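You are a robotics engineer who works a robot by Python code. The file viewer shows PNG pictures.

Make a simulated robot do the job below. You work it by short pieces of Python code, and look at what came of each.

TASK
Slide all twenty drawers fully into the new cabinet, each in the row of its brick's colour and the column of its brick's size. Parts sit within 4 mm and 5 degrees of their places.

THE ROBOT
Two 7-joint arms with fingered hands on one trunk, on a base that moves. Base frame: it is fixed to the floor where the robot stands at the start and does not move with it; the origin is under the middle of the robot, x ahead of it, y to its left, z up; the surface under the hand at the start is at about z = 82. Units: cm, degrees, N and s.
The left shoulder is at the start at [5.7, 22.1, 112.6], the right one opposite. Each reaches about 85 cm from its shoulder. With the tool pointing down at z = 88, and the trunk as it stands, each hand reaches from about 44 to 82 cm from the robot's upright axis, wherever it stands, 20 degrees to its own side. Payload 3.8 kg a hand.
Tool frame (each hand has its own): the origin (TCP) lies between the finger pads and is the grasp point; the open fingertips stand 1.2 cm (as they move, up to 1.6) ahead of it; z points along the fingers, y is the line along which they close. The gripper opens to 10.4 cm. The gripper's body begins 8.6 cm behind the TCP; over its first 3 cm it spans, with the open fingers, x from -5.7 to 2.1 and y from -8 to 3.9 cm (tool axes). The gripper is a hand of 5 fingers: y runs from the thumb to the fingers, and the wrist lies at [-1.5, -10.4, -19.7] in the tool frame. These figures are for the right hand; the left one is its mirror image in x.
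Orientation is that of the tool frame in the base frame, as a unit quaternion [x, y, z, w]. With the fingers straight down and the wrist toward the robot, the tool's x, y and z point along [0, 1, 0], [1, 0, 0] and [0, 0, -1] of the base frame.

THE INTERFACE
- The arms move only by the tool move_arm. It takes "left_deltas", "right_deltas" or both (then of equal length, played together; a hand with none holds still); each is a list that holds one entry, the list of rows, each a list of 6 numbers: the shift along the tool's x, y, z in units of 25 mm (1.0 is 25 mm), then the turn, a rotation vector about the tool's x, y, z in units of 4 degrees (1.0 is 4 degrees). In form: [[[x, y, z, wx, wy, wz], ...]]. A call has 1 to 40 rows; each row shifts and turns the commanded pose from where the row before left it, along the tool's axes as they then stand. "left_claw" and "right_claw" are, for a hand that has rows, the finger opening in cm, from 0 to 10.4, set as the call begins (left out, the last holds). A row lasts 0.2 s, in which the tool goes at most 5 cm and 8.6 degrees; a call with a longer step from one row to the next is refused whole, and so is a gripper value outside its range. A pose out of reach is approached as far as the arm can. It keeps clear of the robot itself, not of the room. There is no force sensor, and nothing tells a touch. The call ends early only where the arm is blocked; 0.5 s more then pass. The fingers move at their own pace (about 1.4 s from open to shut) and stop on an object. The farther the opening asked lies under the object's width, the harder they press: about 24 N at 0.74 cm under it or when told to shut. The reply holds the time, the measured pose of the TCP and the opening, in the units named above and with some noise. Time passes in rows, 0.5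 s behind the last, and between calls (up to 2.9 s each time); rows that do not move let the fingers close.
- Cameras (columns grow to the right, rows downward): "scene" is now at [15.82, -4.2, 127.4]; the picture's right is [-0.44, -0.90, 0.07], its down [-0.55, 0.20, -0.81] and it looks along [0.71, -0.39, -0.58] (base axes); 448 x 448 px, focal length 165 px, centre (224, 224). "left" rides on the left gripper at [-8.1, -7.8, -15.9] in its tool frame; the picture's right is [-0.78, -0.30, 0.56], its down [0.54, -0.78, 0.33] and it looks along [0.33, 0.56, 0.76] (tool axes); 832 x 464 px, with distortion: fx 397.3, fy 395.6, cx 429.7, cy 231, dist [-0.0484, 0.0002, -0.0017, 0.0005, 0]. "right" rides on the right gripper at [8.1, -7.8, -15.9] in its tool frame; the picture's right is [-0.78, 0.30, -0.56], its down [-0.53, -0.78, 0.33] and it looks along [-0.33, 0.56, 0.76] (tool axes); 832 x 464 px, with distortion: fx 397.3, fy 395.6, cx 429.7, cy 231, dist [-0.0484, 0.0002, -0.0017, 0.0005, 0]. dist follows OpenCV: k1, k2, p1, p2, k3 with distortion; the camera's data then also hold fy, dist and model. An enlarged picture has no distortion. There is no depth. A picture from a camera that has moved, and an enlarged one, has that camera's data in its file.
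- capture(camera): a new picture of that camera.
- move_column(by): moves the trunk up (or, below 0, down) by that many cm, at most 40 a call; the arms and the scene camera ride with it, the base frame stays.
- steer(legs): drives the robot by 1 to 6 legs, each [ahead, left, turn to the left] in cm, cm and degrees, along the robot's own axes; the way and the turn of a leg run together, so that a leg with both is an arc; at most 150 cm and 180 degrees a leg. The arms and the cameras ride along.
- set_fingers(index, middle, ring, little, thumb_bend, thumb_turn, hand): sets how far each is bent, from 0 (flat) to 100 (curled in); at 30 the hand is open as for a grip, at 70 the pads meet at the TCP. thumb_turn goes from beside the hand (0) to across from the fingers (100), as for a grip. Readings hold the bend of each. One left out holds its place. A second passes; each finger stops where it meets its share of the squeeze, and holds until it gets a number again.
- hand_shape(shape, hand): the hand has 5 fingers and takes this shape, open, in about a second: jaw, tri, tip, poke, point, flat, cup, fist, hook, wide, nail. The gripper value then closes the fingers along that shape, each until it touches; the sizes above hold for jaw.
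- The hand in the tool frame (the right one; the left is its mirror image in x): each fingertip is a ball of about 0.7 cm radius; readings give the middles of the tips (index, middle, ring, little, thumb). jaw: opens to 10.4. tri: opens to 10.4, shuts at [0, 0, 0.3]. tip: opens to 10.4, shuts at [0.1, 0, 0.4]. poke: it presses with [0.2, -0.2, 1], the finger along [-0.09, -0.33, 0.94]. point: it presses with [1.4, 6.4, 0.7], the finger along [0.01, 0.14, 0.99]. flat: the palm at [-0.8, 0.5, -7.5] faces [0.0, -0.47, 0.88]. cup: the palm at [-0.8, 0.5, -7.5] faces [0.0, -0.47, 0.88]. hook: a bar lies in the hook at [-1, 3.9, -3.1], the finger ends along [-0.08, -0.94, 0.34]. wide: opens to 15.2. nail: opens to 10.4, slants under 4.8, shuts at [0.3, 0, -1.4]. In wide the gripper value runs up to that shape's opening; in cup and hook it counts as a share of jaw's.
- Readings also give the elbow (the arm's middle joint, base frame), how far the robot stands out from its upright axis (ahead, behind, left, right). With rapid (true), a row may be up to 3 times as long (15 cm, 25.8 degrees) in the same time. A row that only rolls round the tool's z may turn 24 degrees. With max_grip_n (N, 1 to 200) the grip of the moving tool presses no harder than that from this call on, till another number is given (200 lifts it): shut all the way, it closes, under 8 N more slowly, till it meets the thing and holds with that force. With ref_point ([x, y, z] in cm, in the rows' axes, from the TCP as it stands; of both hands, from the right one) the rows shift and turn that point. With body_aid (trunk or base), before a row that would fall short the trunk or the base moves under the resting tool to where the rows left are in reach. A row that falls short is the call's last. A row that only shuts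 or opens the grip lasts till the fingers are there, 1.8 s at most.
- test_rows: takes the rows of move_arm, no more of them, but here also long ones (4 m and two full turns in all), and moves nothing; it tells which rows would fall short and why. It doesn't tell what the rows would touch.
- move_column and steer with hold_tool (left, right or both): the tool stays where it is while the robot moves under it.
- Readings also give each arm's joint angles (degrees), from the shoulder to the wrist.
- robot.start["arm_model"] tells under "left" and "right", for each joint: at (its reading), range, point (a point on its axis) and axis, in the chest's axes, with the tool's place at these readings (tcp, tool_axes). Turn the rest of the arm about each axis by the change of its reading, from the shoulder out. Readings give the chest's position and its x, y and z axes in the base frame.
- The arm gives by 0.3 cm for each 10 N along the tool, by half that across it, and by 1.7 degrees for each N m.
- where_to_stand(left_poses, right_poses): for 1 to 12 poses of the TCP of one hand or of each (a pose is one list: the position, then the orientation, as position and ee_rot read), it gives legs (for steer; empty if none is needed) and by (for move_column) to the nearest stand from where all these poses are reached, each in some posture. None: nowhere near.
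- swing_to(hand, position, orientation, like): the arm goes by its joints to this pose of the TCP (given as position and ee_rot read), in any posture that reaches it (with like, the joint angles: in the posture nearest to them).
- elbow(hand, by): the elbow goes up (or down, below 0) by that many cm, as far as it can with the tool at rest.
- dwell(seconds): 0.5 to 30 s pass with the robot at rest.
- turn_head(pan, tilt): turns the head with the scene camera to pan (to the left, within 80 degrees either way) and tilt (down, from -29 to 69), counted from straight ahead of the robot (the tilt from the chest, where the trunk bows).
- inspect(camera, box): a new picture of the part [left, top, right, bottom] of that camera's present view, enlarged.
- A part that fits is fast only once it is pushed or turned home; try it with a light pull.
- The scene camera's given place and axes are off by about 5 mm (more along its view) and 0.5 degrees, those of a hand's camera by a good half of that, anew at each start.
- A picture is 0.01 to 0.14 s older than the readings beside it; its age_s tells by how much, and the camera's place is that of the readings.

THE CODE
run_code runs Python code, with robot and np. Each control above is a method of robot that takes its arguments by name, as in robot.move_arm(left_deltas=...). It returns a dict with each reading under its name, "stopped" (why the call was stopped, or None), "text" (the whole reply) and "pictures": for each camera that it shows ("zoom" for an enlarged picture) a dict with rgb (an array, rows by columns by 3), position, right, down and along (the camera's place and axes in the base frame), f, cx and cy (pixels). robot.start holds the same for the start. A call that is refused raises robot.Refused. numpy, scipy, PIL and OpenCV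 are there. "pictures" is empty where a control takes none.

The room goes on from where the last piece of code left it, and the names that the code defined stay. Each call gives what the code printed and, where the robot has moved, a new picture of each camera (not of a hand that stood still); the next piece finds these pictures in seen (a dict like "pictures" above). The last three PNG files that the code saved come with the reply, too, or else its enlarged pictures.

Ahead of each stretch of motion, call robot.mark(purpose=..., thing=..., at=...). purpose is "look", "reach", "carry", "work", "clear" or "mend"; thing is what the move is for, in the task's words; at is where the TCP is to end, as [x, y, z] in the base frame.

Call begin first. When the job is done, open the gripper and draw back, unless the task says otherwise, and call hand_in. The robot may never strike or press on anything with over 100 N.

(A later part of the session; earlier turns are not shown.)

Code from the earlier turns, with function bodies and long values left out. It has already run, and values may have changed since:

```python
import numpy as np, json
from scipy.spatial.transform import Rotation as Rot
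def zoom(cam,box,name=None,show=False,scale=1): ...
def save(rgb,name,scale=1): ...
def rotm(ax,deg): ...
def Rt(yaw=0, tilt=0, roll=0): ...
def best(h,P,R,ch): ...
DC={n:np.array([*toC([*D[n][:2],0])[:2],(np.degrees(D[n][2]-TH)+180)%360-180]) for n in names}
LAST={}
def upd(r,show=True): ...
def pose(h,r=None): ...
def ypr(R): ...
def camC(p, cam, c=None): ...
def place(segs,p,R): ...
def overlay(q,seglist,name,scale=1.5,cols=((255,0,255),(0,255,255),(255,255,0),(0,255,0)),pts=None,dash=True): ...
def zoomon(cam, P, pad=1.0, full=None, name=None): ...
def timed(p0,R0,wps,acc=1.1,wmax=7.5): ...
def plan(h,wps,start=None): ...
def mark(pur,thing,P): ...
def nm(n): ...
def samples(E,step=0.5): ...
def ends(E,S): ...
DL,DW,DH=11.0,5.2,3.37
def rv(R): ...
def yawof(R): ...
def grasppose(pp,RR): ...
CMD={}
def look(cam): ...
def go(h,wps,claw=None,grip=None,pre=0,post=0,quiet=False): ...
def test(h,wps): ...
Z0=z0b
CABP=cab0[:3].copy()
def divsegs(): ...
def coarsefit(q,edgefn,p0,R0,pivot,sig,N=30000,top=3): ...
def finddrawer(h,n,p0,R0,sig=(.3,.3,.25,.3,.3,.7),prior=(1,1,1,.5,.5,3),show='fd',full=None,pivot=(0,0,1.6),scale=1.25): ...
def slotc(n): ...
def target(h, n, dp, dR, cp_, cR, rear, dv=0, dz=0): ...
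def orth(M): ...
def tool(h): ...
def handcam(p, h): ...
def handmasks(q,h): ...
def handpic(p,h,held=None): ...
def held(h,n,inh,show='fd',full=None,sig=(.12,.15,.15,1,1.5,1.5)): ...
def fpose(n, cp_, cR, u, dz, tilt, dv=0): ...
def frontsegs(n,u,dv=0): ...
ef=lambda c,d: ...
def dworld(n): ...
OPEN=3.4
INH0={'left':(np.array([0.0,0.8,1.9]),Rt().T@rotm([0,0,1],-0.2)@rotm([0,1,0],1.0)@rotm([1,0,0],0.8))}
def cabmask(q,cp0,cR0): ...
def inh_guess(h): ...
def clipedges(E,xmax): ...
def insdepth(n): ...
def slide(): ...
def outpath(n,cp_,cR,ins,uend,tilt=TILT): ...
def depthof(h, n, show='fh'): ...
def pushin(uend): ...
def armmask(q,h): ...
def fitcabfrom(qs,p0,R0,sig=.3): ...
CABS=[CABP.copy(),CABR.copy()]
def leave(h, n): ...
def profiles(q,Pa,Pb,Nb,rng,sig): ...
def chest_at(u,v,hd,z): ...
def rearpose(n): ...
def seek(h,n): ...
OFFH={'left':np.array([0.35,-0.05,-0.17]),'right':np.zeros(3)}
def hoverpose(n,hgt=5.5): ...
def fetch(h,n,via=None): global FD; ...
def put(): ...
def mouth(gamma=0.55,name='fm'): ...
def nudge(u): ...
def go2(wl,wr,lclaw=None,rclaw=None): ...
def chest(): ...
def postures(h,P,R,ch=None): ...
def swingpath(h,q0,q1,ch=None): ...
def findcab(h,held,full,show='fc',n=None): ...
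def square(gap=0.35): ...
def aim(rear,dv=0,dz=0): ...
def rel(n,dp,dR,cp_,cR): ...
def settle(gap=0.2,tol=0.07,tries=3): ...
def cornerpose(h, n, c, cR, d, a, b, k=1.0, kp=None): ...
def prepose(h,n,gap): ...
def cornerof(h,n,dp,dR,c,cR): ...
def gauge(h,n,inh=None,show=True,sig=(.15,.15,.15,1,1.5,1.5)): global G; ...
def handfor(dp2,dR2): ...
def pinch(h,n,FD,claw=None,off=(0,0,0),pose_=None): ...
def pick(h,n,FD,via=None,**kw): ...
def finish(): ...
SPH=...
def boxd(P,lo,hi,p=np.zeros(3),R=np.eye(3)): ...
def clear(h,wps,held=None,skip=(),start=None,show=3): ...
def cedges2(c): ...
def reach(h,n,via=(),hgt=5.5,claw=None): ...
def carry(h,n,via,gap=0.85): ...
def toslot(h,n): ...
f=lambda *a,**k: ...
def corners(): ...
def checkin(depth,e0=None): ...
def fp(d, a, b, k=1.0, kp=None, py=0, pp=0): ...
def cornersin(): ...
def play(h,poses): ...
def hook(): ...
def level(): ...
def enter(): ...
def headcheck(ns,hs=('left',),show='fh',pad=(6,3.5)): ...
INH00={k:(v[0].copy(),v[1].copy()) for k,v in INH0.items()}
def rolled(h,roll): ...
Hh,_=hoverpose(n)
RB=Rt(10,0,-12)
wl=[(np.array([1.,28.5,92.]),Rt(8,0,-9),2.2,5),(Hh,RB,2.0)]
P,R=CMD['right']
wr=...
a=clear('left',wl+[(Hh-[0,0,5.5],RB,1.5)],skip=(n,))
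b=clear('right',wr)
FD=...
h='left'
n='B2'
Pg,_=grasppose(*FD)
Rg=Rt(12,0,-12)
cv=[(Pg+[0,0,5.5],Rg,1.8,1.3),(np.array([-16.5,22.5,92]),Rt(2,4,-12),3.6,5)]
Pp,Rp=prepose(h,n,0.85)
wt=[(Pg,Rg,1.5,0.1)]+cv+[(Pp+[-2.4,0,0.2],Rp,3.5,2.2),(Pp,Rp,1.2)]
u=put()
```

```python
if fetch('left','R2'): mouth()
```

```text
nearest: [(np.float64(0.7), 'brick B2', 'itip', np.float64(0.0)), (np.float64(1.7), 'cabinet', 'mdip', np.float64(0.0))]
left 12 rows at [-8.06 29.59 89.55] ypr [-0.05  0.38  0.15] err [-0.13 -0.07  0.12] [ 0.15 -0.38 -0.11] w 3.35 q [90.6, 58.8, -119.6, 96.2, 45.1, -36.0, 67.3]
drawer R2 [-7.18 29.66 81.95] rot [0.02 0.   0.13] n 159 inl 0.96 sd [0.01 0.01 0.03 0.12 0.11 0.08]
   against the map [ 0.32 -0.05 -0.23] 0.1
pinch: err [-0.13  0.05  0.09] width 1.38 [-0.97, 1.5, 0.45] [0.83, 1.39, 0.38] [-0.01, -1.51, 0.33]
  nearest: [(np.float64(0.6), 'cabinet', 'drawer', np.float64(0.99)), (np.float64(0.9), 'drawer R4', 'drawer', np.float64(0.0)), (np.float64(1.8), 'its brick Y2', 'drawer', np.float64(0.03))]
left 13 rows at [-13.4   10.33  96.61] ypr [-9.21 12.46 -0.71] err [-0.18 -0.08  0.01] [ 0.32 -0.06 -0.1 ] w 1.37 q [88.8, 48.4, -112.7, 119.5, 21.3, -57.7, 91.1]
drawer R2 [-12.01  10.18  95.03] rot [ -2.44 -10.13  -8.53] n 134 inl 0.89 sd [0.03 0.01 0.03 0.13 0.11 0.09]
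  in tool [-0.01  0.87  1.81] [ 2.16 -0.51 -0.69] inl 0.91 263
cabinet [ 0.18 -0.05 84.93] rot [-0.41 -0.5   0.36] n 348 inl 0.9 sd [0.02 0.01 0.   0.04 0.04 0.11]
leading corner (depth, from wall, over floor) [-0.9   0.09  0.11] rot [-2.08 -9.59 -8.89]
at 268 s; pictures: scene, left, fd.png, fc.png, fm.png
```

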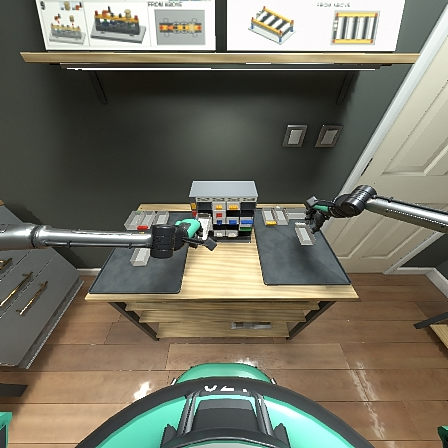

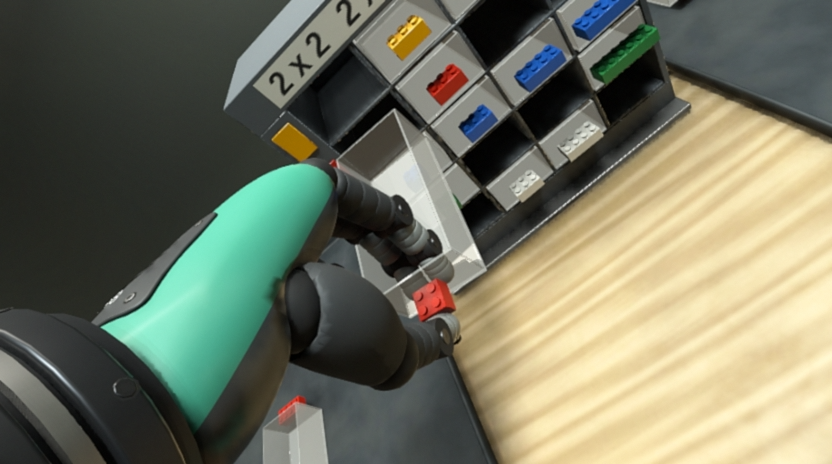

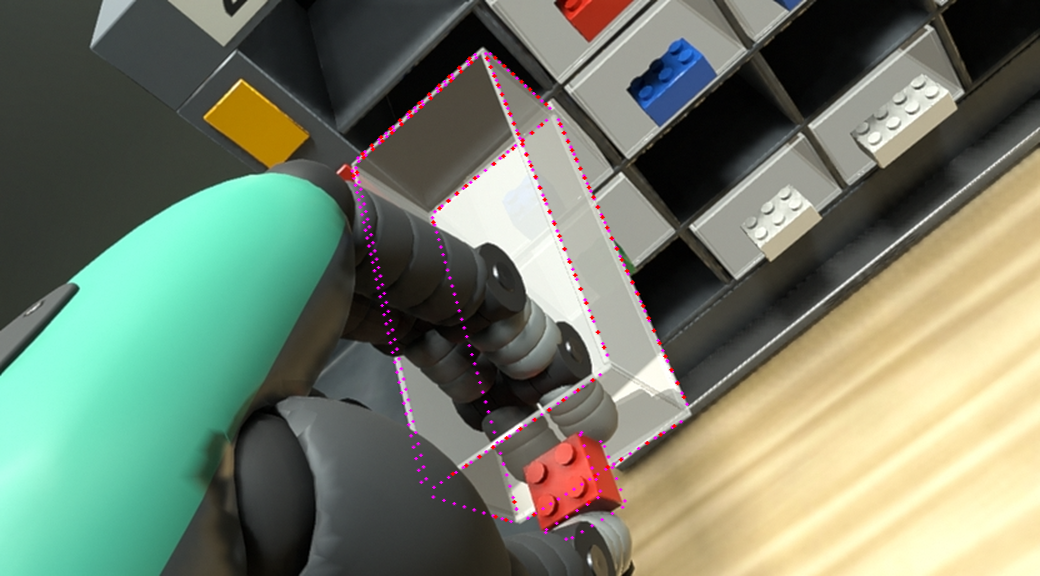

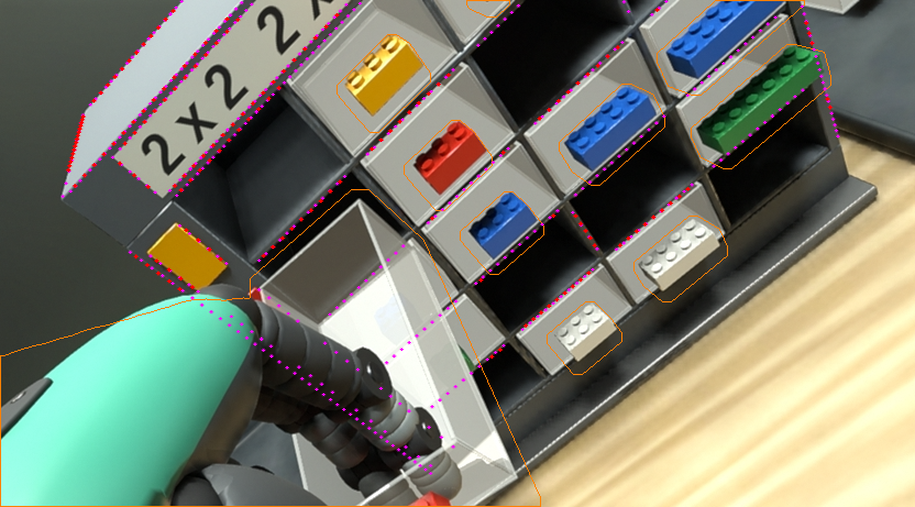

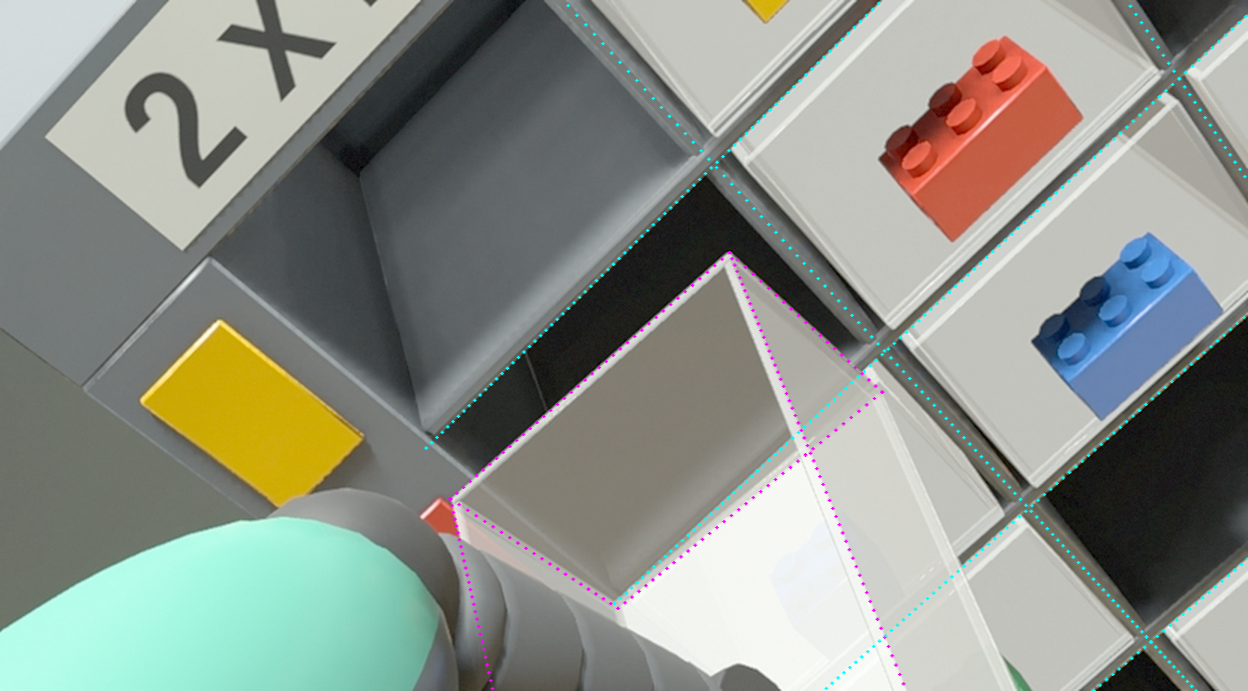

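```python
u=put(); print(u)
if u is not None and not u<-0.15:
    if fetch('left','Y2'): mouth()
```

```text
drawer R2 [-10.27   8.54  94.82] rot [ -0.3  -12.28   1.49] n 130 inl 0.89 sd [0.03 0.02 0.03 0.13 0.11 0.09]
  in tool [-0.01  0.88  1.83] [ 1.4  -0.48 -0.9 ] inl 0.91 257
cabinet [ 0.23  0.08 84.89] rot [-0.45 -0.47  0.53] n 338 inl 0.86 sd [0.02 0.01 0.   0.04 0.04 0.11]
leading corner (depth, from wall, over floor) [ 0.38 -0.02  0.38] rot [  0.13 -11.8    0.95]
  corners {(2.6, 0): [0.38, 2.72, -1.31], (2.6, 3.37): [-0.31, 2.71, 1.99], (-2.6, 0): [0.47, -2.48, -1.31], (-2.6, 3.37): [-0.22, -2.49, 1.99]}
cabinet [ 0.06  0.06 84.81] rot [-0.14 -0.12  0.22] n 297 inl 0.9 sd [0.02 0.01 0.01 0.04 0.04 0.09]
entered: reading err [-0.29 -0.21  0.03] (before None ) inl 0.88
against slot: rear [1.03 0.1  0.08] front [-9.97  0.04 -0.06] rot [-0.17 -0.73  0.29]
left 5 rows at [-6.62  8.66 98.58] ypr [-0.31  1.88  0.1 ] err [-0.21 -0.01 -0.01] [ 0.06 -0.01  0.06] w 1.29 q [89.7, 34.9, -104.4, 98.1, 46.5, -62.1, 78.9]
left 16 rows at [-4.81  8.47 97.3 ] ypr [ 0.35 41.09 -0.2 ] err [-0.1  -0.13  0.06] [-0.01  0.03  0.  ] w 3.19 q [79.0, 34.0, -115.2, 103.3, -14.9, -73.1, 116.0]
cabinet (head) [-0.42  0.11 84.75] [ 0.02 -0.16  0.07] inl 0.91 378
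  R2 front at u=0.02 (edge 27.3) 
0.02
  nearest: [(np.float64(0.7), 'brick R2', 'itip', np.float64(0.0)), (np.float64(1.7), 'cabinet', 'mdip', np.float64(0.0))]
left 16 rows at [ 6.47 33.28 89.59] ypr [1.51 0.2  0.28] err [-0.23 -0.02  0.16] [ 0.29 -0.19  0.14] w 3.22 q [80.4, 32.0, -110.3, 41.7, 90.9, -29.5, 19.2]
drawer Y2 [ 7.57 33.35 81.93] rot [-0.18 -0.29  1.19] n 158 inl 0.95 sd [0.01 0.01 0.03 0.12 0.11 0.08]
   against the map [ 0.45 -0.01 -0.25] -0.2
pinch: err [-0.21 -0.05  0.26] width 1.39 [-0.89, 1.39, 0.34] [0.91, 1.43, 0.4] [0.04, -1.57, 0.3]
  nearest: [(np.float64(0.6), 'cabinet', 'drawer', np.float64(0.99)), (np.float64(1.9), 'brick R2', 'drawer', np.float64(0.99)), (np.float64(2.1), 'brick Y3', 'drawer', np.float64(0.99))]
left 17 rows at [-13.48  10.32 100.6 ] ypr [-9.23 12.42 -0.55] err [-0.24 -0.11  0.1 ] [ 0.48 -0.04 -0.09] w 1.4 q [96.1, 49.3, -114.1, 122.4, 27.6, -58.5, 89.5]
drawer Y2 [-12.06  10.29  98.85] rot [ -1.11 -10.1   -8.96] n 128 inl 0.91 sd [0.03 0.01 0.03 0.13 0.12 0.09]
  in tool [0.07 0.79 1.85] [ 2.34  0.75 -0.13] inl 0.92 253
cabinet [ 0.22 -0.07 84.82] rot [-0.49 -0.4   0.29] n 391 inl 0.94 sd [0.02 0.02 0.01 0.05 0.03 0.1 ]
leading corner (depth, from wall, over floor) [-1.02  0.12  0.21] rot [-0.66 -9.63 -9.25]
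at 289 s; pictures: scene, left, fd.png, fc.png, fm.png
```

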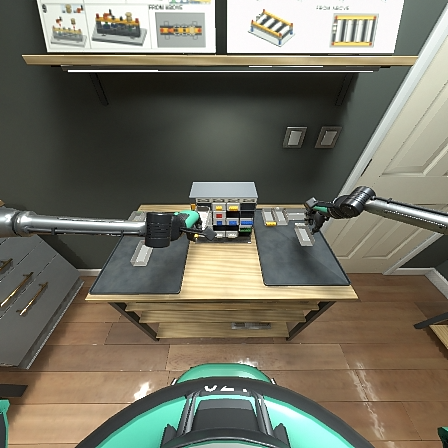

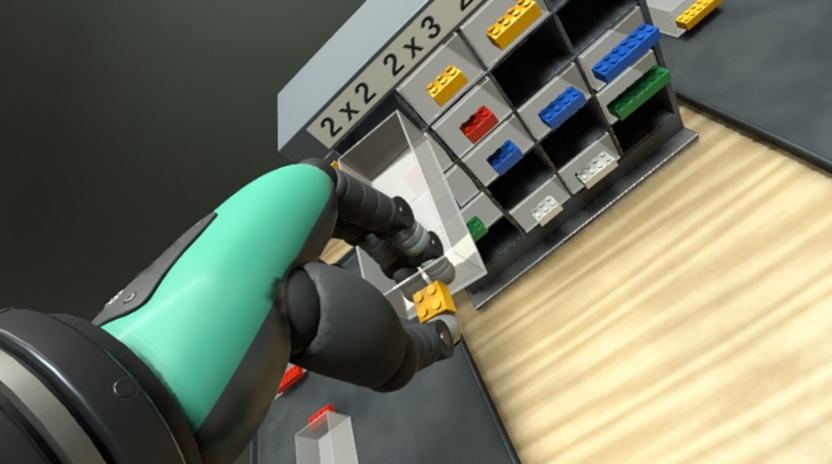

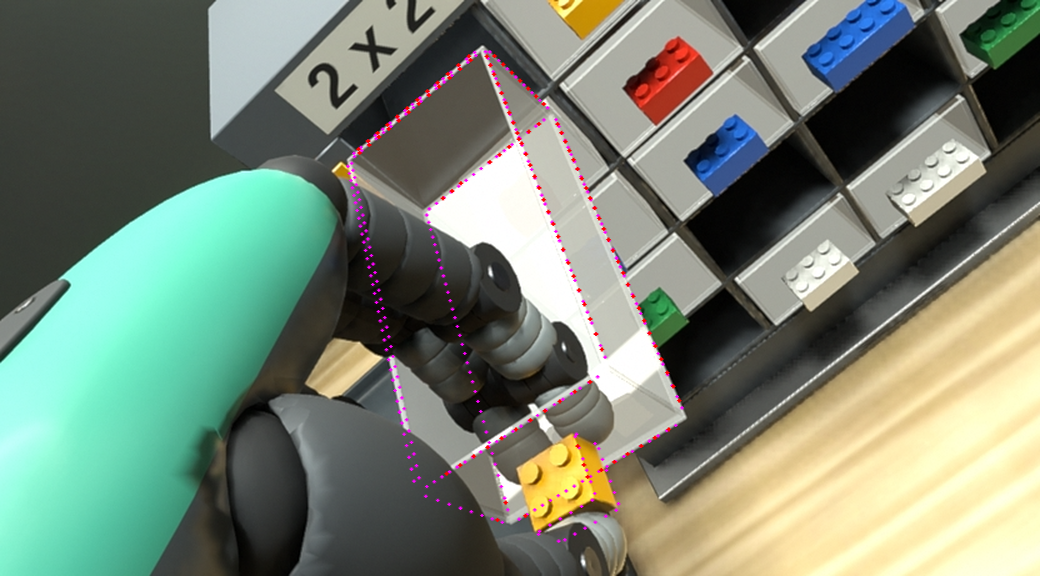

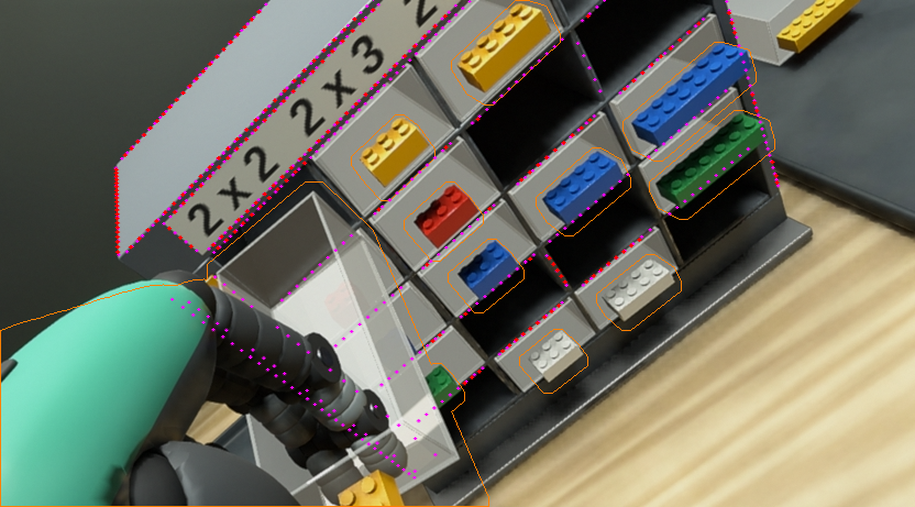

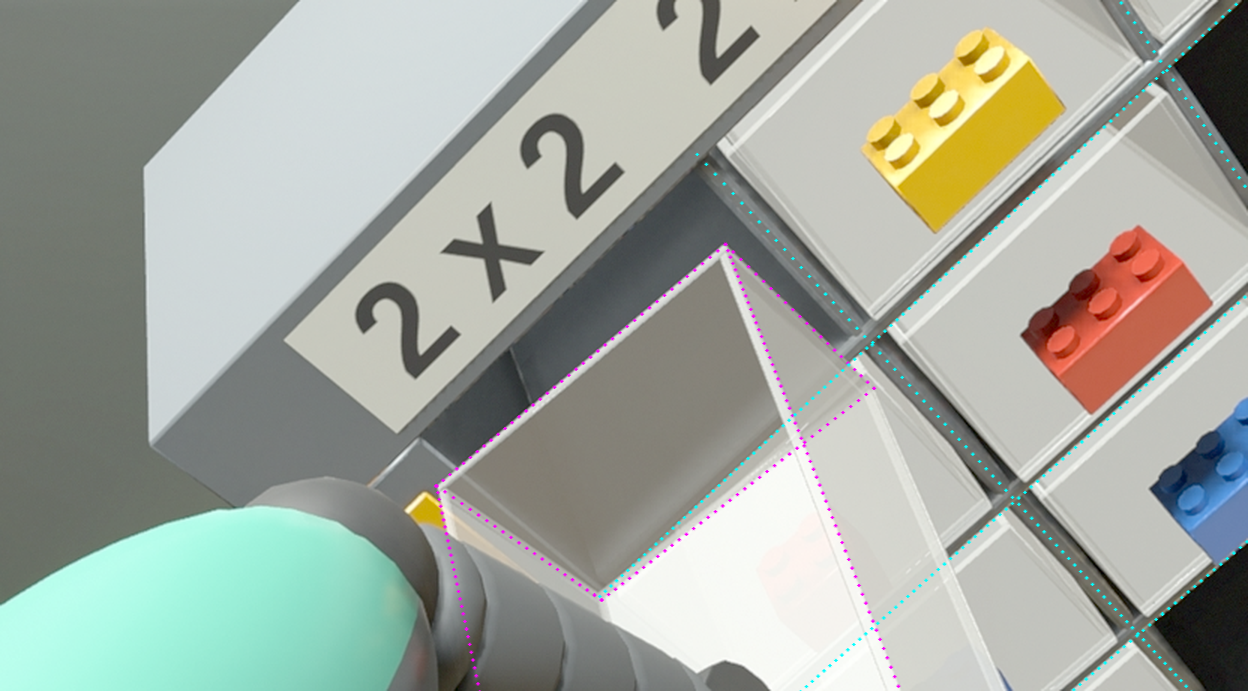

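```python
u=put(); print(u)
```

```text
drawer Y2 [-10.23   8.61  98.61] rot [ -0.64 -11.54   0.36] n 137 inl 0.92 sd [0.03 0.02 0.03 0.13 0.11 0.09]
  in tool [0.09 0.8  1.87] [2.21 0.38 0.71] inl 0.92 273
cabinet [ 0.15  0.18 84.88] rot [-0.07 -0.21  0.36] n 339 inl 0.94 sd [0.02 0.02 0.01 0.05 0.03 0.1 ]
leading corner (depth, from wall, over floor) [0.52 0.15 0.06] rot [ -0.6  -11.32   0.  ]
  corners {(2.6, 0): [0.52, 2.55, -1.63], (2.6, 3.37): [-0.15, 2.59, 1.68], (-2.6, 0): [0.51, -2.65, -1.57], (-2.6, 3.37): [-0.15, -2.61, 1.73]}
cabinet [ 0.2   0.1  84.83] rot [-0.49 -0.18  0.27] n 308 inl 0.95 sd [0.02 0.02 0.01 0.07 0.03 0.1 ]
entered: reading err [-0.24 -0.24 -0.  ] (before None ) inl 0.93
against slot: rear [ 0.92 -0.08  0.09] front [-10.08  -0.08   0.07] rot [ 0.43 -0.1  -0.03]
left 5 rows at [ -6.72   8.53 102.51] ypr [0.93 2.54 0.03] err [-0.28 -0.07 -0.08] [ 0.5  -0.11 -0.12] w 1.41 q [97.7, 35.0, -107.4, 100.5, 52.1, -63.3, 80.4]
left 16 rows at [ -4.89   8.64 101.05] ypr [ 0.61 41.28 -0.43] err [-0.28 -0.12 -0.04] [ 0.16 -0.1   0.05] w 3.45 q [86.7, 35.2, -117.7, 108.1, -9.3, -74.1, 115.6]
cabinet (head) [-0.42  0.11 84.75] [ 0.01 -0.17  0.05] inl 0.95 308
  Y2 front at u=0.02 (edge 17.2) 
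0.02
at 299 s; pictures: scene, left, fe.png, fh.png
```

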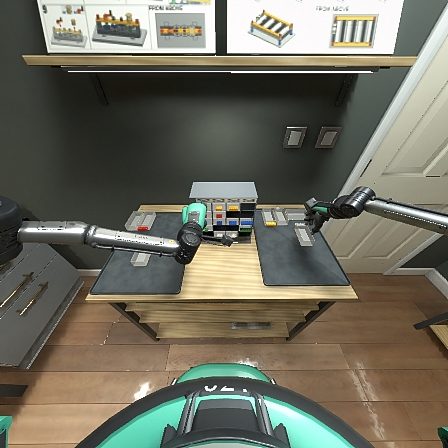

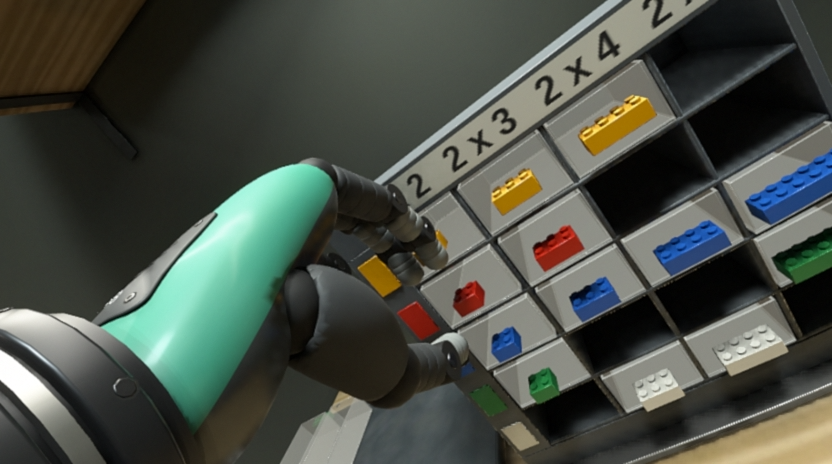

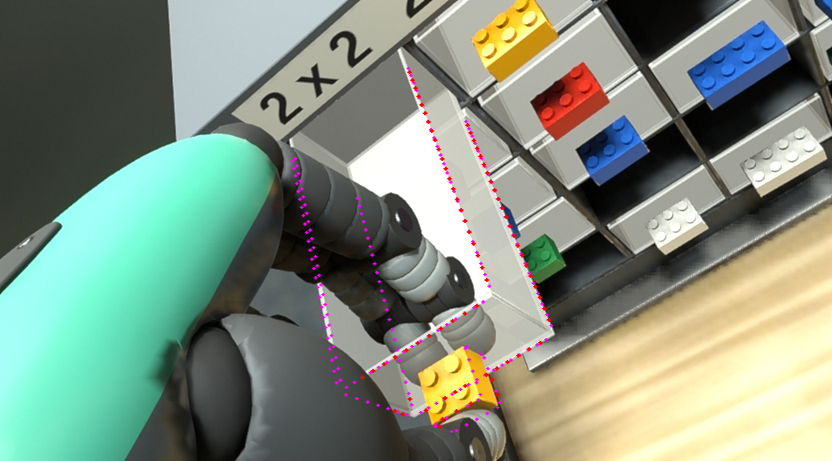

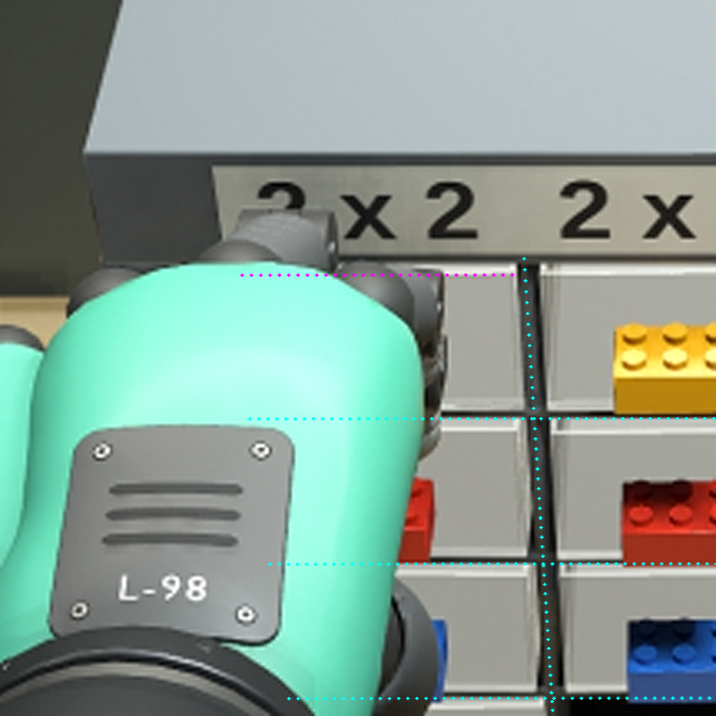

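```python
print(chest()[0], ypr(chest()[1]@Rt()))
def up(x,d=5.0): return (x[0]+[0,0,d],x[1])
A=np.array
PO={}
PO['L R4rear']=('left',rearpose('R4')); PO['L R6']=('left',grasppose(*dworld('R6'))); PO['L R6 up']=('left',up(grasppose(*dworld('R6'))))
PO['L G4rear']=('left',rearpose('G4')); PO['L G4rear t12']=('left',(rearpose('G4')[0],Rt(0,12)))
PO['L set -90']=('left',(A([-15,7,84.1]),Rt(-90))); PO['L set -110']=('left',(A([-14,7,84.1]),Rt(-110))); PO['L pick +70']=('left',(A([-18,-4,83.8]),Rt(70)))
PO['L pick -90 up']=('left',(A([-15,7,89.3]),Rt(-90)))
PO['R set +90']=('right',(A([-15,-5,84.1]),Rt(90))); PO['R set +90 up']=('right',(A([-15,-5,89.3]),Rt(90)))
PO['L R6 pre']=('left',prepose('left','R6',0.85)); PO['L R6 push']=('left',fpose('R6',CABP,np.eye(3),-2.7,.3,41)); PO['L R6 push0']=('left',fpose('R6',CABP,np.eye(3),-9.4,3.3,35))
PO['R R4 pre']=('right',prepose('right','R4',0.85)); PO['R R4 push0']=('right',fpose('R4',CABP,np.eye(3),-10.4,3.3,35))
PO['R Y6']=('right',(grasppose(*dworld('Y6'))[0],Rt(0,0,7))); PO['R Y6 pre']=('right',prepose('right','Y6',0.85)); PO['R Y6 push0']=('right',fpose('Y6',CABP,np.eye(3),-9.4,3.3,35))
PO['R W6rear']=('right',rearpose('W6')); PO['R W2rear']=('right',rearpose('W2')); PO['R W2rear t12']=('right',(rearpose('W2')[0],Rt(0,12)))
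PO['R G3side']=('right',(A([14.6,-38.6,84.4]),Rt(0.6,0))); PO['R G3side t15']=('right',(A([14.6,-38.6,84.4]),Rt(0.6,15)))
PO['L W6 pre']=('left',prepose('left','W6',0.85)); PO['L W6 push']=('left',fpose('W6',CABP,np.eye(3),-2.7,.3,41)); PO['L W2 pre']=('left',prepose('left','W2',0.85))
stands=[(-61.4,128.5),(-61.4,122),(-61.4,118),(-61.4,114),(-58.4,122),(-58.4,118)]
print(' '*16,stands)
for k,(h_,(P,R)) in PO.items():
    o=[]
    for u_,z_ in stands:
        b=best(h_,P,R,chest_at(u_,0.7,0,z_)); o.append('   --   ' if b is None else '%4.0f/%3.0f'%(b[0],b[1][3]))
    print('%-16s'%k,'   '.join(o))
```

```text
[-63.84   0.91 128.51] [-0.21 -1.64 -0.  ]
                 [(-61.4, 128.5), (-61.4, 122), (-61.4, 118), (-61.4, 114), (-58.4, 122), (-58.4, 118)]
L R4rear           46/ 98     34/110     28/116     23/121     28/116     22/122
L R6                --        38/ 40     51/ 53     59/ 61     54/ 56     63/ 65
L R6 up             --        47/ 49     56/ 58     62/ 64     60/ 62     67/ 69
L G4rear            --         --        36/ 38     47/ 49     41/ 43     52/ 54
L G4rear t12        --        40/ 42     52/ 54     61/ 63     54/ 56     64/ 66
L set -90          57/ 75     55/ 89     48/ 96     42/102     47/ 97     40/104
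L set -110         48/ 59     50/ 76     49/ 83     47/ 89     53/ 85     51/ 92
L pick +70         14/ 57     14/ 72     14/ 79     13/ 85     12/ 79     10/ 85
L pick -90 up      60/ 83     50/ 94     45/ 99     40/104     42/102     37/107
R set +90          56/ 75     55/ 89     48/ 96     43/101     47/ 97     41/103
R set +90 up       60/ 82     50/ 94     45/ 99     40/104     42/102     37/107
L R6 pre           42/101     35/109     31/113     29/115     29/115     26/118
L R6 push          31/ 82     33/ 94     31/ 99     28/104     32/ 99     30/104
L R6 push0         32/100     27/108     25/112     25/115     26/113     22/116
R R4 pre           28/116     19/125     16/128     13/131     14/130     10/134
R R4 push0         25/119     15/129     11/133      8/136     11/133      6/138
R Y6                --        39/ 41     52/ 54     60/ 62     55/ 57     64/ 67
R Y6 pre           21/123     14/130     11/133      9/135      8/136      5/139
R Y6 push0         17/127      9/135      6/138      3/141      4/140      0/144
R W6rear           66/ 68     62/ 82     55/ 89     50/ 94     54/ 90     48/ 96
R W2rear            --        29/ 31     45/ 47     54/ 56     49/ 51     59/ 61
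R W2rear t12        --        49/ 51     60/ 62     68/ 70     62/ 64     71/ 73
R G3side            --         --         --         --         --         --   
R G3side t15        --         --        23/ 25     41/ 43     29/ 31     46/ 48
L W6 pre           38/ 87     41/ 99     38/106     33/111     39/105     33/111
L W6 push          23/ 59     29/ 78     32/ 87     33/ 94     31/ 84     33/ 92
L W2 pre           40/104     27/117     21/123     15/129     22/122     15/129
at 299 s; pictures: none, as the robot has not moved
```

```python
def meanpose(h,N=12):
    ps=[];rs=[]
    for i in range(N):
        r=robot.capture(camera='scene'); upd(r) if 'left_position' in r else None
        p,R=pose(h); ps.append(p); rs.append(R)
    return np.mean(ps,0),Rot.from_matrix(np.array(rs)).mean().as_matrix(),np.std(ps,0)
r=robot.capture(camera='scene'); print(r.keys())
print(meanpose('left')[0]-CMD['left'][0],meanpose('left')[2], meanpose('right')[0]-CMD['right'][0])
```

```text
dict_keys(['stopped', 'text', 'taken', 'pictures'])
[-0.28 -0.12 -0.04] [0. 0. 0.] [-0.04  0.07  0.13]
at 299 s; pictures: none, as the robot has not moved
```

```python
print(np.std([robot.capture(camera='left')['pictures']['left']['position'] for i in range(4)],0))
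DZ=10.0
Pr,Rr=rearpose('R4'); HL=Pr+OFFH['left']+[0,0,5.3]
P,R=CMD['left']
wl=[(np.array([-13.,P[1],P[2]]),Rt(0,28),2.6,5),(HL+[0,0,DZ],Rr,3.6)]
WAIT={'right':(np.array([-15.,-17,91.5]),Rt(72)),'left':(np.array([-15.,19,91.5]),Rt(-72))}
wr=[(np.array([-13.,-26,101]),Rt(35),3.0,6),(WAIT['right'][0]+[0,0,DZ],WAIT['right'][1],3.0)]
a=clear('left',wl); b=clear('right',wr)
clear('right',[(WAIT['right'][0],WAIT['right'][1],2)],start=(wr[-1][0],wr[-1][1]))
print(best('right',*WAIT['right'],chest_at(-61.4,0.7,0,118.5)))
if a>0.5 and b>0.5:
    mark('reach',nm('R4')+' (left hand, by its rear wall); the right hand comes to take it over',Pr)
    ok=go2(wl,wr); z0=chest()[0][2]; e0={h_:pose(h_)[0]-CMD[h_][0] for h_ in CMD}
    if ok:
        upd(robot.move_column(by=-DZ)); print(LAST['text'][:900]); print('chest',chest()[0],z0)
        for h_ in ('left','right'): print(h_,pose(h_)[0]-CMD[h_][0],'before',e0[h_],rv(pose(h_)[1]@CMD[h_][1].T),LAST[h_+'_joint angles'])
```

```text
[0. 0. 0.]
  nearest: [(np.float64(0.6), 'brick Y2', 'itip', np.float64(0.0)), (np.float64(1.6), 'cabinet', 'mdip', np.float64(0.0)), (np.float64(2.8), 'brick R2', 'itip', np.float64(0.0))]
  nearest: [(np.float64(9.9), 'cabinet', 'k2', np.float64(0.98)), (np.float64(10.7), 'drawer W6', 'mtip', np.float64(0.0)), (np.float64(12.2), 'brick B6', 'mdip', np.float64(0.89))]
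  nearest: [(np.float64(9.6), 'brick B6', 'k2', np.float64(0.97)), (np.float64(9.6), 'cabinet', 'k2', np.float64(0.23)), (np.float64(10.2), 'brick G6', 'mdip', np.float64(0.97))]
(np.float64(36.0886050848286), array([ 103.83,   65.15, -109.54,  107.91,  113.19,  -46.05,  -41.88]), array([ 18.58, -47.42,   2.6 ]))
left 13 rows at [-13.77  35.65  99.6 ] err [-0.16 -0.01  0.09] [ 0.12 -0.22 -0.31] q [107.2, 80.9, -121.8, 113.1, 57.9, -44.8, 47.5]
right 13 rows at [-15.02 -16.87 101.54] err [-0.02  0.13  0.04] [-0.11 -0.23  0.08] q [83.2, 61.8, -90.8, 101.0, 108.2, -52.7, -42.2]
time_s: 303.6
left_position: [53.46, 4.82, 89.8]
left_ee_rot: [0.821, 0.571, 0.004, 0.0]
left_width: 3.45
left_shape: tri
left_bend: [57.0, 57.0, 95.0, 96.0, 56.0, 100.0]
left_fingertips: [[-0.82, 2.39, 0.35], [0.87, 2.35, 0.38], [2.45, -0.71, -5.52], [3.68, -0.75, -6.24], [-0.01, -2.5, 0.34]]
left_joint angles: [61.9, 86.0, -69.1, 118.3, 55.8, -50.0, 44.5]
left_elbow: [22.47, 34.22, 116.25]
right_position: [33.61, -43.89, 91.68]
right_ee_rot: [0.331, 0.944, 0.0, 0.001]
right_width: 3.42
right_shape: tri
right_bend: [57.0, 57.0, 95.0, 96.0, 57.0, 100.0]
right_fingertips: [[0.93, 2.37, 0.44], [-0.97, 2.43, 0.38], [-2.48, -0.73, -5.44], [-3.7, -0.84, -6.16], [-0.06, -2.5, 0.3]]
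right_joint angles: [52.9, 59.4, -48.4, 106.9, 92.2, -67.3, -36.8]
right_elbow: [-3.82, -60.02, 107.51]
trunk travel left (down, up): [-25.4, 20.2]
robot x, y, heading: [-3.49, -10.95, -21.0]
stands out: [53.9, 35.8
chest [-61.49   0.96 118.15] 128.24
left [-0.14 -0.03 -9.71] before [-0.16 -0.01  0.09] [ 0.38 -0.26 -0.21] [61.9, 86.0, -69.1, 118.3, 55.8, -50.0, 44.5]
right [-0.07  0.05 -9.82] before [-0.02  0.13  0.04] [ 0.   -0.11  0.08] [52.9, 59.4, -48.4, 106.9, 92.2, -67.3, -36.8]
at 304 s; pictures: scene, right, left
```

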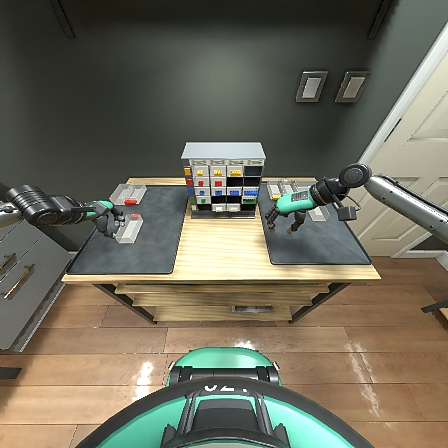

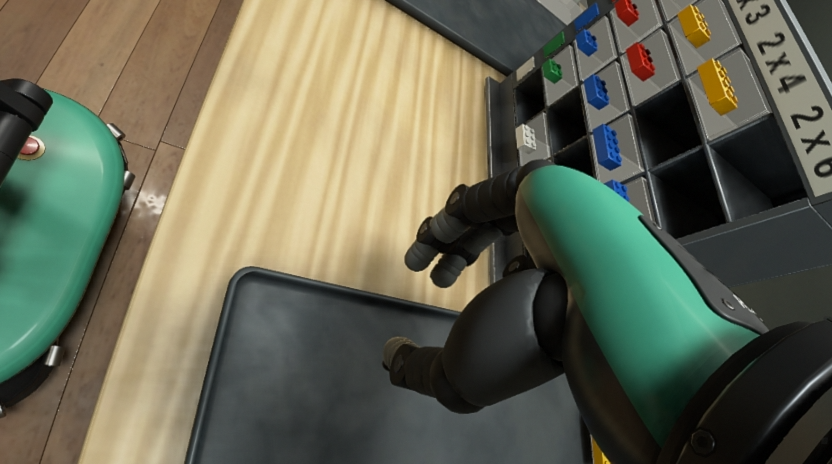

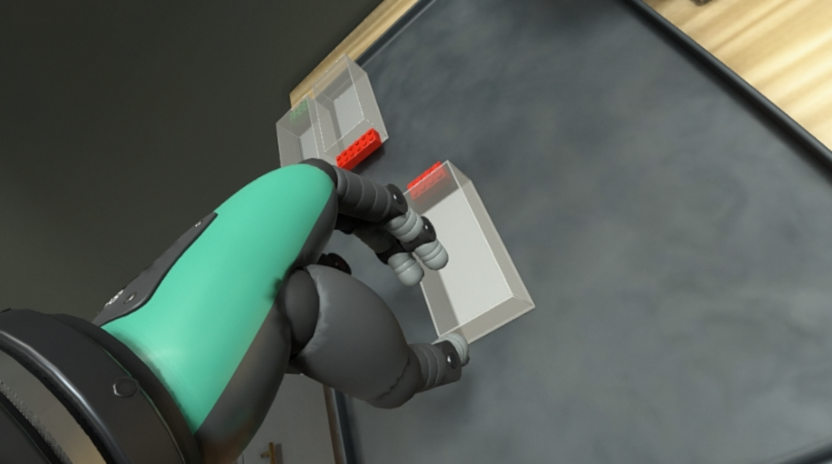

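```python
for h_ in ('left','right'): CMD[h_]=(CMD[h_][0]-[0,0,9.85],CMD[h_][1])
print(LAST['text'][880:1300])
print(CABS[0]); 
o=headcheck(['Y4','G6','W4','B4','W3','B3','B6','G2','R3','Y3','B2','R2','Y2'],hs=('right',))
FD=seek('left','R4')
```

```text
nds out: [53.9, 35.8, 57.7, 53.9]
chest position: [-3.47, -10.71, 118.15]
chest axes: [[0.9285, -0.3552, -0.1083], [0.3573, 0.934, 0.0001], [0.1011, -0.0387, 0.9941]]
head pan, tilt: [0.1, 42.0]
[-0.42  0.11 84.75]
cabinet (head) [-0.5   0.12 84.81] [ 0.07 -0.17  0.13] inl 0.98 432
  Y4 front at u=0.10 (edge 31.7) 
  G6 front at u=-1.48 (edge 54.8) 
  W4 front at u=0.04 (edge 24.0) 
  B4 front at u=0.04 (edge 27.6) 
  W3 front at u=0.04 (edge 23.4) 
  B3 front at u=0.06 (edge 26.4) 
  B6 front at u=0.04 (edge 25.4) 
  G2 front at u=0.06 (edge 28.5) 
  R3 front at u=0.00 (edge 27.0) 
  Y3 front at u=0.10 (edge 30.9) 
  B2 front at u=0.06 (edge 24.4) 
  R2 front at u=0.10 (edge 25.0) 
  Y2 front at u=0.00 (edge 28.3) 
drawer R4 [-2.62 35.81 82.05] rot [   0.26   -0.34 -179.13] n 142 inl 0.99 sd [0.01 0.01 0.02 0.11 0.1  0.08]
   against the map [ 0.4  -0.01 -0.13] 0.3
at 304 s; pictures: fh.png, fs.png
```

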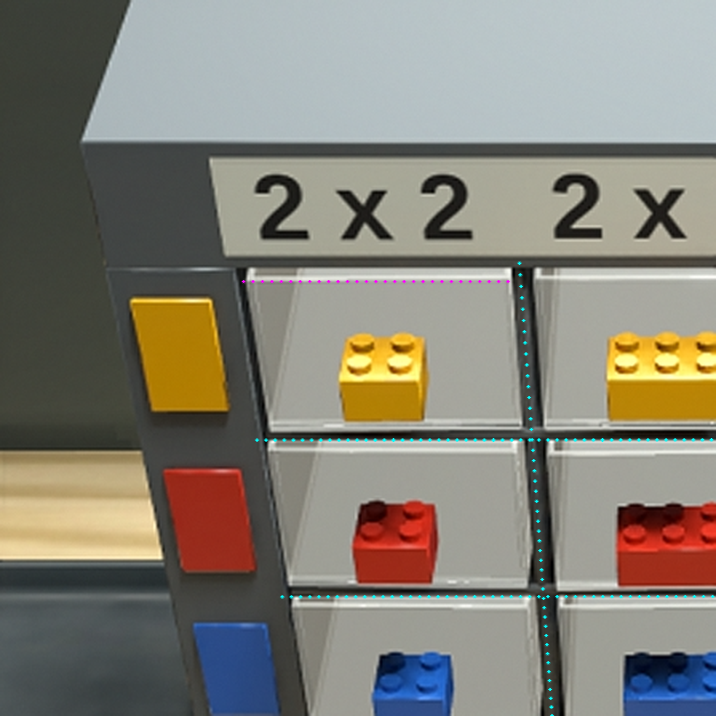

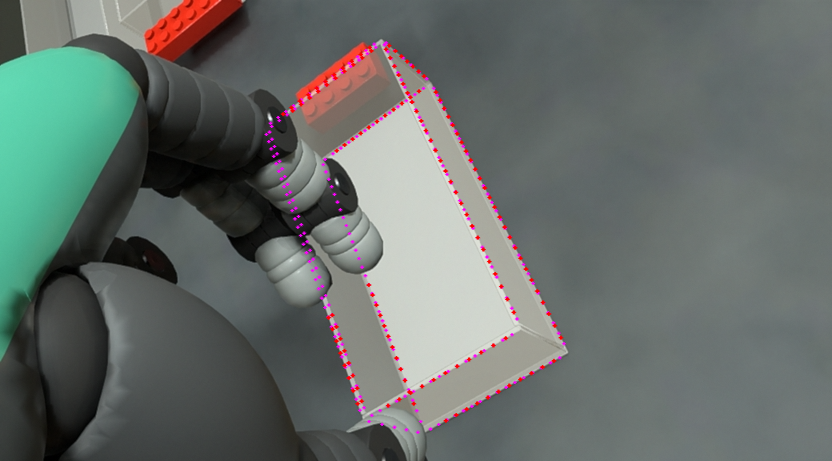

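```python
ZD={}
def dworld(n): u,v,a=DC[n]; return np.array([u,v,ZD.get(n,Z0)]),rotm([0,0,1],a)
def rearpinch(h,n,FD,grip=20):
    P=FD[0]+FD[1]@[DL-0.07,0,2.15]; R=Rt(yawof(FD[1])+180); mark('reach',nm(n)+' (rear wall)',P)
    if not go(h,[(P+[0,0,3.6],R,1.5,1.2),(P,R,1.2)],quiet=True): return None
    go(h,[],claw=0,grip=grip,pre=1,quiet=True); T=LAST[h+'_fingertips']; print('pinch width',LAST[h+'_width'],T[0],T[1],T[4])
    Rd=rotm([0,0,1],yawof(FD[1])); return R.T@(FD[0]-P),R.T@Rd
def turnpath(h,via,S,RS):
    P,R=CMD[h]; return [(P+[0,0,5.5],R,1.6,1.3)]+via+[(S+[0,0,4.6],RS,3.2,2.0),(S+[0,0,1.6],RS,1.2,0.1),(S,RS,0.7)]
h='left'; n='R4'
inh=rearpinch(h,n,FD)
if inh:
    S=np.array([-15.,7,CMD[h][0][2]-0.2]); RS=Rt(-90)
    w=turnpath(h,[(np.array([-16.,22,90]),Rt(-42),3.4,6)],S,RS)
    if clear(h,w,inh,skip=(n,))>1.0 and test(h,w):
        mark('carry',nm(n)+': turn it on the table so that its front can be gripped',S); go(h,w)
        print(LAST[h+'_fingertips'])
        p,R=tool(h); r=finddrawer(h,n,p+R@inh[0]-[0,0,0.05],R@inh[1],sig=(.2,.2,.2,1,1.5,2),prior=(1,1,1,2,2,3),pivot=(DL,0,1.6))
```

```text
pinch width 0.32 [-0.86, 0.4, 0.28] [1.21, 0.39, 0.4] [0.03, -0.99, 0.18]
  nearest: [(np.float64(5.4), 'brick G2', 'drawer', np.float64(0.58)), (np.float64(5.8), 'cabinet', 'drawer', np.float64(0.5)), (np.float64(6.2), 'brick B2', 'drawer', np.float64(0.58))]
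left 21 rows at [-15.11   6.98  83.82] ypr [-90.01  -0.17   0.32] err [-0.11 -0.02 -0.15] [ 0.17 -0.32 -0.01] w 0.05 q [63.5, 42.2, -71.0, 95.0, 92.4, -60.9, -48.2]
[[-0.82, 0.64, 0.35], [0.85, 0.36, 0.43], [2.51, -0.43, -6.53], [3.72, -0.52, -7.12], [-0.06, -0.87, 0.17]]
drawer R4 [-13.88  -4.01  81.83] rot [ 0.14  1.94 96.3 ] n 93 inl 0.95 sd [0.03 0.04 0.07 0.19 0.15 0.1 ]
at 312 s; pictures: scene, left, fd.png
```

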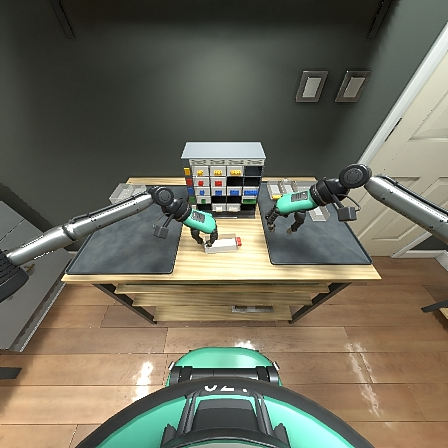

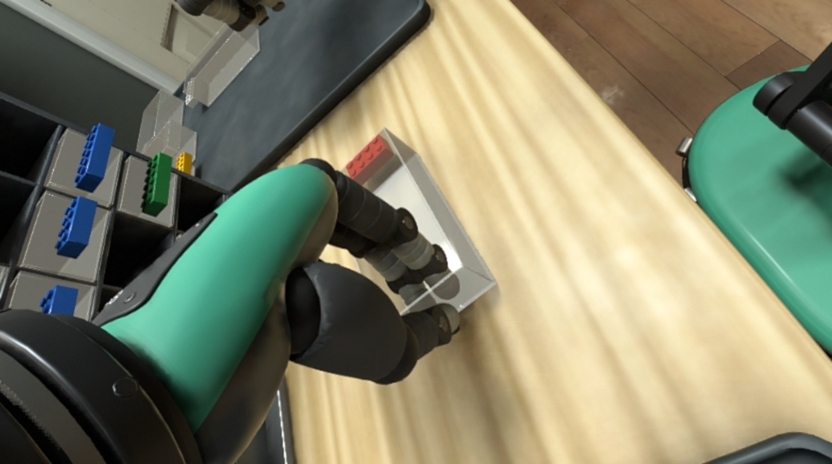

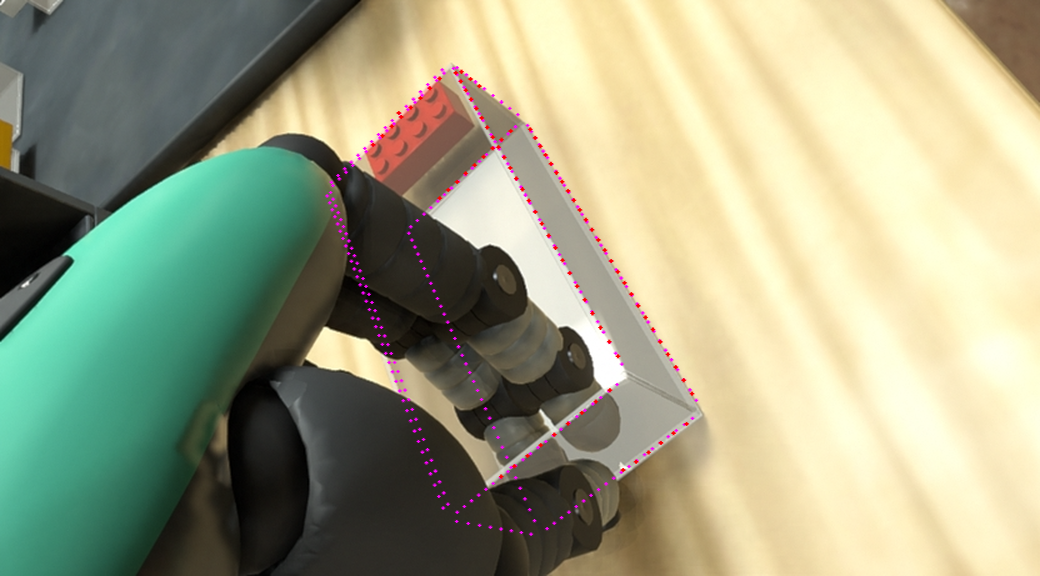

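```python
def go2(wl,wr,lclaw=None,rclaw=None,lpre=0,rpre=0,grip=None):
    rows={h:[[0.]*6]*k+plan(h,w,tool(h)) for h,w,k in (('left',wl,lpre),('right',wr,rpre))}; N=max(len(r) for r in rows.values())
    kw={h+'_deltas':[r+[[0.]*6]*(N-len(r))] for h,r in rows.items()}
    t=robot.test_rows(**kw)['text']
    if not t.startswith('every row is in reach'): print(t); return False
    if lclaw is not None: kw['left_claw']=lclaw
    if rclaw is not None: kw['right_claw']=rclaw
    upd(robot.move_arm(**kw)); good=True
    for h,w in (('left',wl),('right',wr)):
        p,R=pose(h); e=p-w[-1][0]; ok=np.linalg.norm(e)<0.7 and not LAST.get('stopped'); CMD[h]=(np.array(w[-1][0],float),w[-1][1]) if ok else None; good&=ok
        print(h,N,'rows at',p,'err',e,rv(R@w[-1][1].T),'q',LAST[h+'_joint angles'])
    return good
def apart(wl,wr,lpre=0,rpre=0,lheld=None,rheld=None):
    # least distance between the two hands' spheres while both paths are played (with a margin of two rows either way)
    out={}
    for h,w,k,hd in (('left',wl,lpre,lheld),('right',wr,rpre,rheld)):
        ps=[tool(h)]*(k+1)+timed(*tool(h),w); s=np.array([-1 if h=='left' else 1,1,1.]); C=np.array([v[0] for v in SPH.values()])*s; r=np.array([v[1] for v in SPH.values()],float)
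        if hd is not None:
            X=np.array([[x,y,z] for x in np.linspace(-1.6,DL,7) for y in (-2.6,0,2.6) for z in (0,DH)])@hd[1].T+hd[0]; C=np.vstack([C,X]); r=np.concatenate([r,np.zeros(len(X))])
        out[h]=([C@R.T+P for P,R in ps],r)
    (L,rl),(R_,rr)=out['left'],out['right']; N=max(len(L),len(R_)); m=99
    for i in range(N):
        for d in (-2,0,2):
            a=L[min(i,len(L)-1)]; b=R_[min(max(i+d,0),len(R_)-1)]; m=min(m,(np.linalg.norm(a[:,None]-b[None],axis=2)-rl[:,None]-rr[None]).min())
    print('  hands apart',round(m,1)); return m
def setmap(n,h,pp,RR):
    p=pp-OFFH[h]; DC[n]=(p[0],p[1],yawof(RR)); ZD[n]=81.92
def hoverfor(h,n,hgt=5.5):
    P,R=grasppose(*dworld(n)); return P+[0,0,hgt]+OFFH[h],R
setmap('R4','left',r[0],r[1]); print(DC['R4'])
P,R=CMD['left']; H6=hoverfor('left','R6'); H4=hoverfor('right','R4')
wl=[(P+[0,0,5.2],R,1.6,1.3),(np.array([-13.,25,91]),Rt(-45),3.8,8),(*H6,3.6)]
wr=[(H4[0]+[0,-3,0.8],Rt(90),2.5,2),(*H4,2.0)]
a=clear('left',wl+[(H6[0]-[0,0,5.5],H6[1],1.5)],skip=('R4','R6')); b=clear('right',wr+[(H4[0]-[0,0,5.5],H4[1],1.5)],skip=('R4',)); c=apart(wl,wr,3,9)
if min(a,b)>0.8 and c>2:
    mark('reach',nm('R4')+' (right hand, by its front); the left hand lets go and goes to the '+nm('R6'),H4[0]-[0,0,5.5])
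    if go2(wl,wr,lclaw=OPEN,lpre=3,rpre=9):
        p0,R0=dworld('R4'); rr_=finddrawer('right','R4',p0+OFFH['right'],R0,sig=(.4,.4,.22,.3,.3,2),show='fs',scale=1.0); FD=rr_[:2]; print(FD[0]-p0)
```

```text
(np.float64(-14.229180468322198), np.float64(-3.956816428492072), np.float64(96.31584354261427))
  nearest: [(np.float64(0.9), 'drawer G4', 'ring', np.float64(0.99)), (np.float64(6.4), 'its brick G4', 'mpip', np.float64(0.99)), (np.float64(6.6), 'brick R2', 'k2', np.float64(0.16))]
  nearest: [(np.float64(5.3), 'cabinet', 'wrist', np.float64(0.81)), (np.float64(6.3), 'brick B4', 'k2', np.float64(0.83)), (np.float64(6.4), 'brick B6', 'flange', np.float64(0.98))]
  hands apart 12.9
left 21 rows at [ 6.43 41.09 89.5 ] err [-0.24  0.03  0.07] [ 0.47 -0.33 -0.02] q [73.2, 47.4, -63.1, 55.7, 68.3, -51.9, 5.5]
right 21 rows at [-14.05  -4.52  89.36] err [-0.03  0.15 -0.12] [-0.22 -0.05 -0.07] q [60.6, 34.9, -56.5, 91.6, 89.8, -77.1, -51.6]
drawer R4 [-14.25  -3.48  82.02] rot [ 0.54 -0.14 96.43] n 150 inl 0.91 sd [0.01 0.02 0.04 0.12 0.14 0.09]
[-0.02  0.48  0.1 ]
at 317 s; pictures: scene, right, left, fs.png
```

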